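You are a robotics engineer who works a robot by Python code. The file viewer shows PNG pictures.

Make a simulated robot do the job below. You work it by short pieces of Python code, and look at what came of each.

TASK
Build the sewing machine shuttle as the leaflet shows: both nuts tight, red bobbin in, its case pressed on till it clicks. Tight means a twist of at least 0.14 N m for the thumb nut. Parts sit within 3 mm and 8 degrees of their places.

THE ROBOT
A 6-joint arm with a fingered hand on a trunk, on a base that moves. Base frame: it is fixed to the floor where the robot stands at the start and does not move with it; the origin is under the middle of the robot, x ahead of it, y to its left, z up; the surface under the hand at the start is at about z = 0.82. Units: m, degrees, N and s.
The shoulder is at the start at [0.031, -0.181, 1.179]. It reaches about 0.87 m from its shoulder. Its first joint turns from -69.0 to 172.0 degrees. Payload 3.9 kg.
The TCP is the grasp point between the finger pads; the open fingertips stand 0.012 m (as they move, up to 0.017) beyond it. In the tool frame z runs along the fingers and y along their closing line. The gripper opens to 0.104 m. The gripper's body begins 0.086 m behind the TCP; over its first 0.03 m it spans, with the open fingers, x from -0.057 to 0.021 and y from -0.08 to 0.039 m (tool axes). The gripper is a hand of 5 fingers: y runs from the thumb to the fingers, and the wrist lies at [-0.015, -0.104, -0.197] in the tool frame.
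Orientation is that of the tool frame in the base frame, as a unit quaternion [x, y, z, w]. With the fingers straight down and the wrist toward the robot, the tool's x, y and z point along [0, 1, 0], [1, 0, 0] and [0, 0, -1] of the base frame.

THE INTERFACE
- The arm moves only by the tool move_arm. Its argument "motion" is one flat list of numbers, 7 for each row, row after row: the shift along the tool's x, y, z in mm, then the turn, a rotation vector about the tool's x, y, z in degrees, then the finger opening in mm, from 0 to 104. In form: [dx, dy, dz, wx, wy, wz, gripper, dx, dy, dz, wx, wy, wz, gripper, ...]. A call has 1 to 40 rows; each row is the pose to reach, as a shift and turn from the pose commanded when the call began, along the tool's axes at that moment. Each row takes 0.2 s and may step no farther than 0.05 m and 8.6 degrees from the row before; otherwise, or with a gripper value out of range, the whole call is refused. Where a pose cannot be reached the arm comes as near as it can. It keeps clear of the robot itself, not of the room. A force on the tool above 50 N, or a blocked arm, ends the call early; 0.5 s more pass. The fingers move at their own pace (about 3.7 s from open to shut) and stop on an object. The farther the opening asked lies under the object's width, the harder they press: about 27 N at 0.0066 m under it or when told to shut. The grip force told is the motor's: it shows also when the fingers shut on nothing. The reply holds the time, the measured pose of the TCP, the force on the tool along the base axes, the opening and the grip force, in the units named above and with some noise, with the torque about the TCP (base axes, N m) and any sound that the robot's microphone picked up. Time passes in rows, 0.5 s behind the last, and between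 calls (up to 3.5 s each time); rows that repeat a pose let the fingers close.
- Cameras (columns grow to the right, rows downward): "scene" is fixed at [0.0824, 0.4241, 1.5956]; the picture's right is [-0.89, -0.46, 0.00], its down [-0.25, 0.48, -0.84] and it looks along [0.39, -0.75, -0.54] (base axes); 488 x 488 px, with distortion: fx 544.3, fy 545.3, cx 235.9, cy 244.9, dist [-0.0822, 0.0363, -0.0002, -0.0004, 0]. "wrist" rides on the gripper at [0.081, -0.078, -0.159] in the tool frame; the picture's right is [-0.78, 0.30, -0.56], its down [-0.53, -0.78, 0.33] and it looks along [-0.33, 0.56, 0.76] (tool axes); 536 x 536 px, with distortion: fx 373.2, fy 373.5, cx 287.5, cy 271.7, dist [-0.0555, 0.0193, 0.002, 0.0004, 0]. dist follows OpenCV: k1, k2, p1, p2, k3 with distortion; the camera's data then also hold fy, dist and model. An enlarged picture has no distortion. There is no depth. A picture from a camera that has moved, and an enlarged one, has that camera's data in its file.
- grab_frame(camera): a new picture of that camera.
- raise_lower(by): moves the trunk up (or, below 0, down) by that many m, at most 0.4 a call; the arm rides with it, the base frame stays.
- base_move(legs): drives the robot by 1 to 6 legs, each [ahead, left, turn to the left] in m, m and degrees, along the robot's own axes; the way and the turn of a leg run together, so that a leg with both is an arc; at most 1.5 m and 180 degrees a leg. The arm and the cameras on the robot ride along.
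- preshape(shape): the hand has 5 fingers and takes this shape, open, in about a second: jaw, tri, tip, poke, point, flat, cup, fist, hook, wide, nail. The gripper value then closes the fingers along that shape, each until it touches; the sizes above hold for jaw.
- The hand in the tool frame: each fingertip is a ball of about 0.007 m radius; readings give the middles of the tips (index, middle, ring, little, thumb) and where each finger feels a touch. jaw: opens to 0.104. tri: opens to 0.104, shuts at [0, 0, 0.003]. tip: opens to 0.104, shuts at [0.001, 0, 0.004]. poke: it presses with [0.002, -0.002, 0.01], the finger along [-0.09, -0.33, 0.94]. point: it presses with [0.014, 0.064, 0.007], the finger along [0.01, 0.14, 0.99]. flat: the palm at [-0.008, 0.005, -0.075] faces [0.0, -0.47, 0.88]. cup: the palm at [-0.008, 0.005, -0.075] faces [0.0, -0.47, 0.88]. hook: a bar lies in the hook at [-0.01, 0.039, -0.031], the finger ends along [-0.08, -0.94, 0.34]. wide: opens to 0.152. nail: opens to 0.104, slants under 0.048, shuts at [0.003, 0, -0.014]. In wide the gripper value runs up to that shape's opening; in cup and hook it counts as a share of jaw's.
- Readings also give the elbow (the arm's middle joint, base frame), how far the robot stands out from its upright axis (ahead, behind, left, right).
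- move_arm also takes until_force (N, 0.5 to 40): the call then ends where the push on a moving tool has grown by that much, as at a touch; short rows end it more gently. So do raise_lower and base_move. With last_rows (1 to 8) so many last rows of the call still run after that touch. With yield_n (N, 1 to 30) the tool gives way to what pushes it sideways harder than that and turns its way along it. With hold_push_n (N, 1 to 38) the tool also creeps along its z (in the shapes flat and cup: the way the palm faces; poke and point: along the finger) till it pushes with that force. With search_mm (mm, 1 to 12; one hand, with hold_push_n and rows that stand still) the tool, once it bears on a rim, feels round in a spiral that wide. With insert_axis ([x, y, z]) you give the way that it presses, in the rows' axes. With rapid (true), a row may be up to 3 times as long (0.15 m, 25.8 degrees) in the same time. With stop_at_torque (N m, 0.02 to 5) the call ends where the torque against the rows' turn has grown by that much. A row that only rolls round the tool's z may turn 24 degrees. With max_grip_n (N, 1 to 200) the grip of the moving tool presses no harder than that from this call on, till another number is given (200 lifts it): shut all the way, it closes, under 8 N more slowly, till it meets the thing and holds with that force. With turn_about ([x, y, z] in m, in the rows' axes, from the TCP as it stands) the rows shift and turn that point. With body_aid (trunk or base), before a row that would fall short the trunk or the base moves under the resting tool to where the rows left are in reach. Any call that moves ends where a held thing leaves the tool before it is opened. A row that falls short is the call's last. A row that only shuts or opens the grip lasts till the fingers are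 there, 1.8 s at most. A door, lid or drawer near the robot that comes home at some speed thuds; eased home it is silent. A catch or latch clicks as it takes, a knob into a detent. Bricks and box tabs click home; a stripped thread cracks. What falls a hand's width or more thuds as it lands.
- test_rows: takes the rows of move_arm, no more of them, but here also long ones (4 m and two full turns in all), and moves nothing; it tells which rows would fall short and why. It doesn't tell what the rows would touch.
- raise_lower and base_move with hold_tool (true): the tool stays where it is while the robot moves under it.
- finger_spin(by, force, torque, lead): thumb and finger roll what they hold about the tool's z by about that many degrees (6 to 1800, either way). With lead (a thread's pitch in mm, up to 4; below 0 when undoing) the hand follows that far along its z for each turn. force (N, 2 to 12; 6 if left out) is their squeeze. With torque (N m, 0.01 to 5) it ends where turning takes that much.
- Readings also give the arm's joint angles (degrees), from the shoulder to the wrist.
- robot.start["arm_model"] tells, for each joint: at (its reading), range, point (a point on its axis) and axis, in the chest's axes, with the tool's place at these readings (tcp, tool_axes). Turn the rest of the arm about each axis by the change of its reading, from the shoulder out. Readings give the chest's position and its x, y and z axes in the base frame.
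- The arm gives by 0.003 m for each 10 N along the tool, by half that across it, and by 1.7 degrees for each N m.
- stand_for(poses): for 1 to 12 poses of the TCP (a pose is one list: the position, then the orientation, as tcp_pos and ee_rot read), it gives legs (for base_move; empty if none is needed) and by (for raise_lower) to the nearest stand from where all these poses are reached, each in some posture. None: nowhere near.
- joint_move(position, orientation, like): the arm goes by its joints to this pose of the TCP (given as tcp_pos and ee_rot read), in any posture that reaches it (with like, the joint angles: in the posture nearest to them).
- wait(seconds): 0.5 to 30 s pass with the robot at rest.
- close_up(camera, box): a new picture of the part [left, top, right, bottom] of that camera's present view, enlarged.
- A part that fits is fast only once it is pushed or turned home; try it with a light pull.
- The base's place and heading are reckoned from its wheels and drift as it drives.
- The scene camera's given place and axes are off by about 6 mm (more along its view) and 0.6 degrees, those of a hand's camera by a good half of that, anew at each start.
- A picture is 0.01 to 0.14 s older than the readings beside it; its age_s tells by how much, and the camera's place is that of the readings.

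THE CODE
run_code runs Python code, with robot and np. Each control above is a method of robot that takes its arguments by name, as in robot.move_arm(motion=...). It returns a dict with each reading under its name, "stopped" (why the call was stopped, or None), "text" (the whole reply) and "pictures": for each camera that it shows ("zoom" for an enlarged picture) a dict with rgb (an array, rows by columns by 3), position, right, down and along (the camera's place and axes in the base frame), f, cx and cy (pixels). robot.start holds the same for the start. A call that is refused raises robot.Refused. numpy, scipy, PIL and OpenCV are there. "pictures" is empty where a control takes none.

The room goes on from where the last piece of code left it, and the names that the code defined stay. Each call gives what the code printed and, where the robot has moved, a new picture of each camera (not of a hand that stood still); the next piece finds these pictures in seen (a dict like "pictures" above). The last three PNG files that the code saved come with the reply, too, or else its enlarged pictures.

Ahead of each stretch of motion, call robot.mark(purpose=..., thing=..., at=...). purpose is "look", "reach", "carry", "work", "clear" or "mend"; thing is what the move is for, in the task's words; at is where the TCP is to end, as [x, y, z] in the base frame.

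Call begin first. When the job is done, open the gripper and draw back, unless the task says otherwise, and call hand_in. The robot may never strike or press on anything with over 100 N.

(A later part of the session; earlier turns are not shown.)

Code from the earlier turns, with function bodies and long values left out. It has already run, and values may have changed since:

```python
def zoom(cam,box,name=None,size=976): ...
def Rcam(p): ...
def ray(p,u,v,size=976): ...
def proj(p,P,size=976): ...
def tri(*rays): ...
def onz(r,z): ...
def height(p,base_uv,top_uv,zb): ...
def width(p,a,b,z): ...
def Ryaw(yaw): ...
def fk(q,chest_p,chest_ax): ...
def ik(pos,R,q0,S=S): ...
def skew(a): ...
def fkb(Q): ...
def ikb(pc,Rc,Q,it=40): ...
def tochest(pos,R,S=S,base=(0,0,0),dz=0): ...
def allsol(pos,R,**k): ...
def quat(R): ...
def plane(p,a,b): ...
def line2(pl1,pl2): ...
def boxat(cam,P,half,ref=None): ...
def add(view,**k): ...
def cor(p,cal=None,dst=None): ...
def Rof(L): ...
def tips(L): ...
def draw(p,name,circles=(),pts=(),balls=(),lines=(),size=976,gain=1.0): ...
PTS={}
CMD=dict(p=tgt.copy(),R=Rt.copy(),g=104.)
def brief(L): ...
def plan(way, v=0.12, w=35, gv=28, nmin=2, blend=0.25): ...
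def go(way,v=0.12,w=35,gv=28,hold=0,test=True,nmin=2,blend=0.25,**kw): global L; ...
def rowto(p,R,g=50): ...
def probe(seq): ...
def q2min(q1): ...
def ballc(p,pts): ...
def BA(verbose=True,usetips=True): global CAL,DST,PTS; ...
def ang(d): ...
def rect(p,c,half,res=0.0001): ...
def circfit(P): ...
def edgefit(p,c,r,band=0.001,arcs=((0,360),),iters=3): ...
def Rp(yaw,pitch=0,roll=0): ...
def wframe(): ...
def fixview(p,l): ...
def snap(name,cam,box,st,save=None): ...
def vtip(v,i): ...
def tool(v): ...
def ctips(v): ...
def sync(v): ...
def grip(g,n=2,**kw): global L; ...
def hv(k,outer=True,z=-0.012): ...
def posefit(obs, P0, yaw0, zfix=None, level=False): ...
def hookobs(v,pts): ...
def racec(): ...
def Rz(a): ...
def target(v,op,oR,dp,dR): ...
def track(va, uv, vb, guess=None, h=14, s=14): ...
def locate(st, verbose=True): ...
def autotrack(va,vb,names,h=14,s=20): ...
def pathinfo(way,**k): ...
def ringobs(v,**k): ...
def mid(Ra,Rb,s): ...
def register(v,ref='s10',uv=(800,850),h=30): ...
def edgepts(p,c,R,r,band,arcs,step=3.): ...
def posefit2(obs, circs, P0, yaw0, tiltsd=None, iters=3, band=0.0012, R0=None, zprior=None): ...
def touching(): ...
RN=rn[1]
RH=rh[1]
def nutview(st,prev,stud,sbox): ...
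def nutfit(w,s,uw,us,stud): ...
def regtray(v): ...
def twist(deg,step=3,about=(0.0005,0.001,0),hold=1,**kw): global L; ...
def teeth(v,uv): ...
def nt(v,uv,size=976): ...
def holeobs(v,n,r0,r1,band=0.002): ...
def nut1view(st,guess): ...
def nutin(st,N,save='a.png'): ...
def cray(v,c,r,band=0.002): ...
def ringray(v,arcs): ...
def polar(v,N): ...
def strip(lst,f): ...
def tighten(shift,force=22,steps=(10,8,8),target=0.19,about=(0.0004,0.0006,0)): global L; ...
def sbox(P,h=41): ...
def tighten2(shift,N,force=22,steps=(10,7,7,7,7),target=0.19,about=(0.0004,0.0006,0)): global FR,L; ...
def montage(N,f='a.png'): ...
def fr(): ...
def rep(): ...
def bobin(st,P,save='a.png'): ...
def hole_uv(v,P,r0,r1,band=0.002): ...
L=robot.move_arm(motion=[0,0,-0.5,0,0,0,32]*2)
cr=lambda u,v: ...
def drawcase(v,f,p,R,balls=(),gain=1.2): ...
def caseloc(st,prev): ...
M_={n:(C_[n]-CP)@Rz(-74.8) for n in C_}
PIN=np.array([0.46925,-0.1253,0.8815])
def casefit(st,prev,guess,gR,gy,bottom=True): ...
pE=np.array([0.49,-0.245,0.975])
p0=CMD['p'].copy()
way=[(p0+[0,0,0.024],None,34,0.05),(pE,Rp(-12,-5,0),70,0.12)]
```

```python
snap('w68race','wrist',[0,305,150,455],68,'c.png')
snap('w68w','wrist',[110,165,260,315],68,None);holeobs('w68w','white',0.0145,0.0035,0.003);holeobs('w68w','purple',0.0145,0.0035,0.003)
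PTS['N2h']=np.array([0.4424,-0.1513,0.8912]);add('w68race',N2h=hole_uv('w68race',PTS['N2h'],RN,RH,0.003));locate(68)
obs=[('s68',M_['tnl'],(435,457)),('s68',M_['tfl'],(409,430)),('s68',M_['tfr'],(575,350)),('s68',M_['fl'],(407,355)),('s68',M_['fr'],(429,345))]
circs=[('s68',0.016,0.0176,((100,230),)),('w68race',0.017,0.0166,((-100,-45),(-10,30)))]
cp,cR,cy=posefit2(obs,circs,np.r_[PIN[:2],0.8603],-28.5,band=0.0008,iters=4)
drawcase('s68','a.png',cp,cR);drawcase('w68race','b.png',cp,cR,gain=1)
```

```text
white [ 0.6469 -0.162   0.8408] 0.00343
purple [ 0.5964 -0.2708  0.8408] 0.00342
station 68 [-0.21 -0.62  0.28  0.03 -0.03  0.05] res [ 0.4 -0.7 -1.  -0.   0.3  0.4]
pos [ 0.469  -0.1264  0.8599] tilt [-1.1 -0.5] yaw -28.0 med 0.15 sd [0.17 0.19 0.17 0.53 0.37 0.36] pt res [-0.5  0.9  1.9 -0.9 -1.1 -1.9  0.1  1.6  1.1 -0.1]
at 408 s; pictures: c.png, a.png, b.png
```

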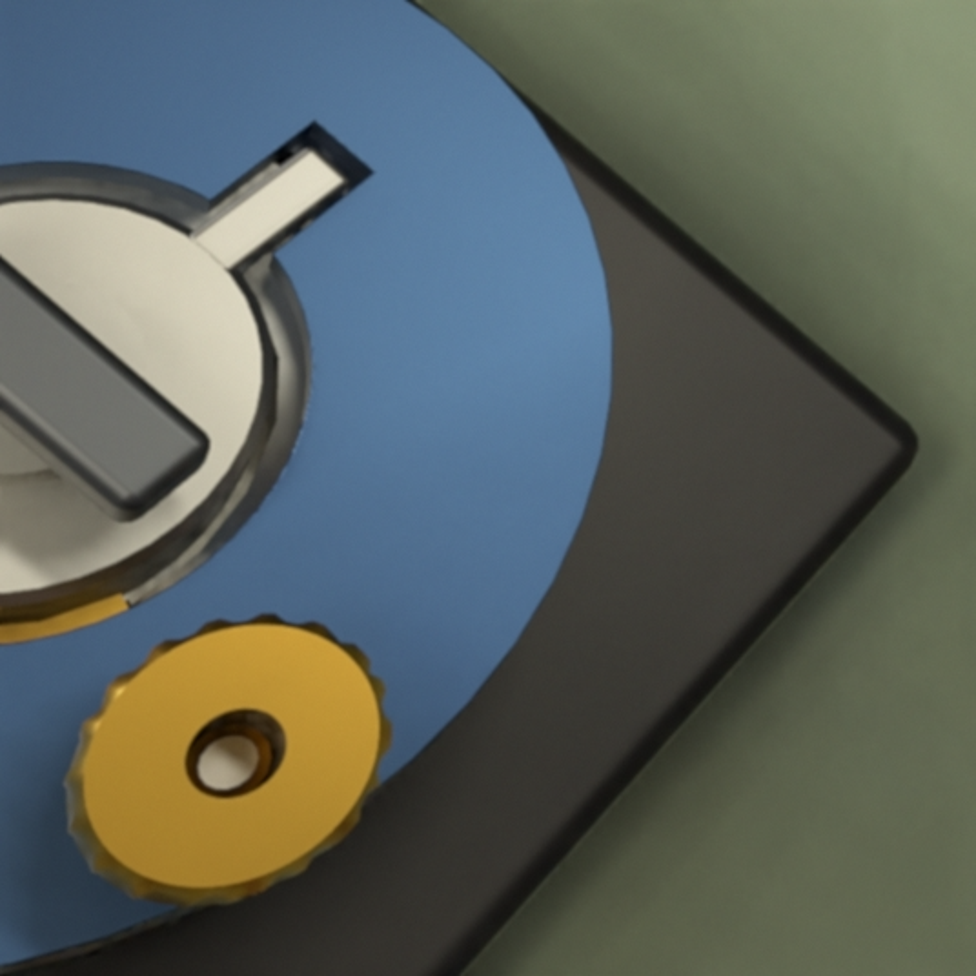

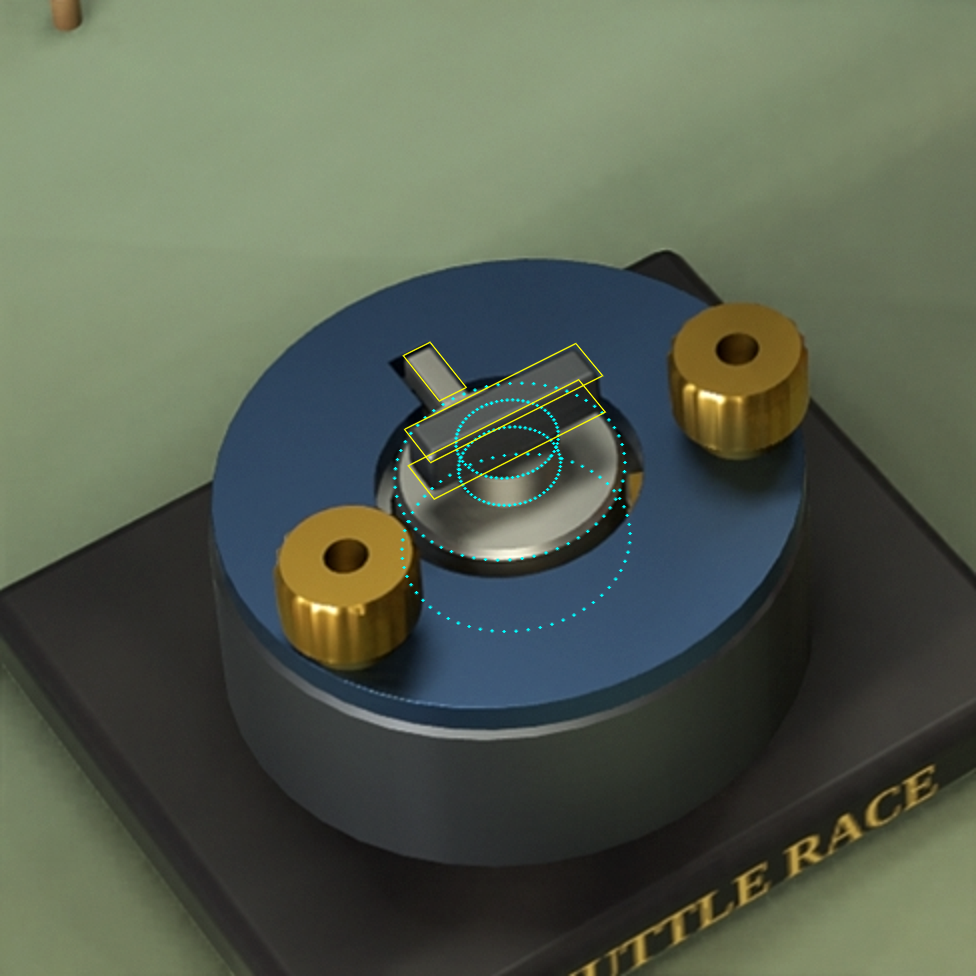

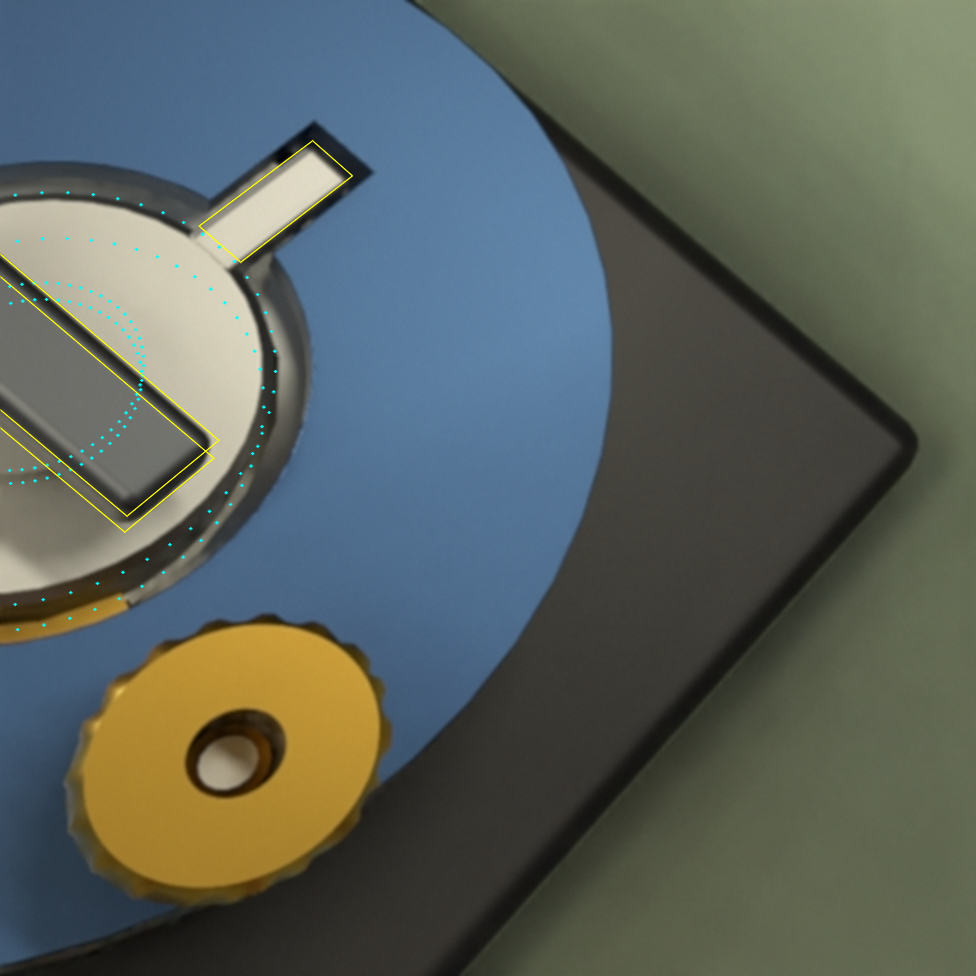

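Request:
hand_in()

```text
Handed in.
```

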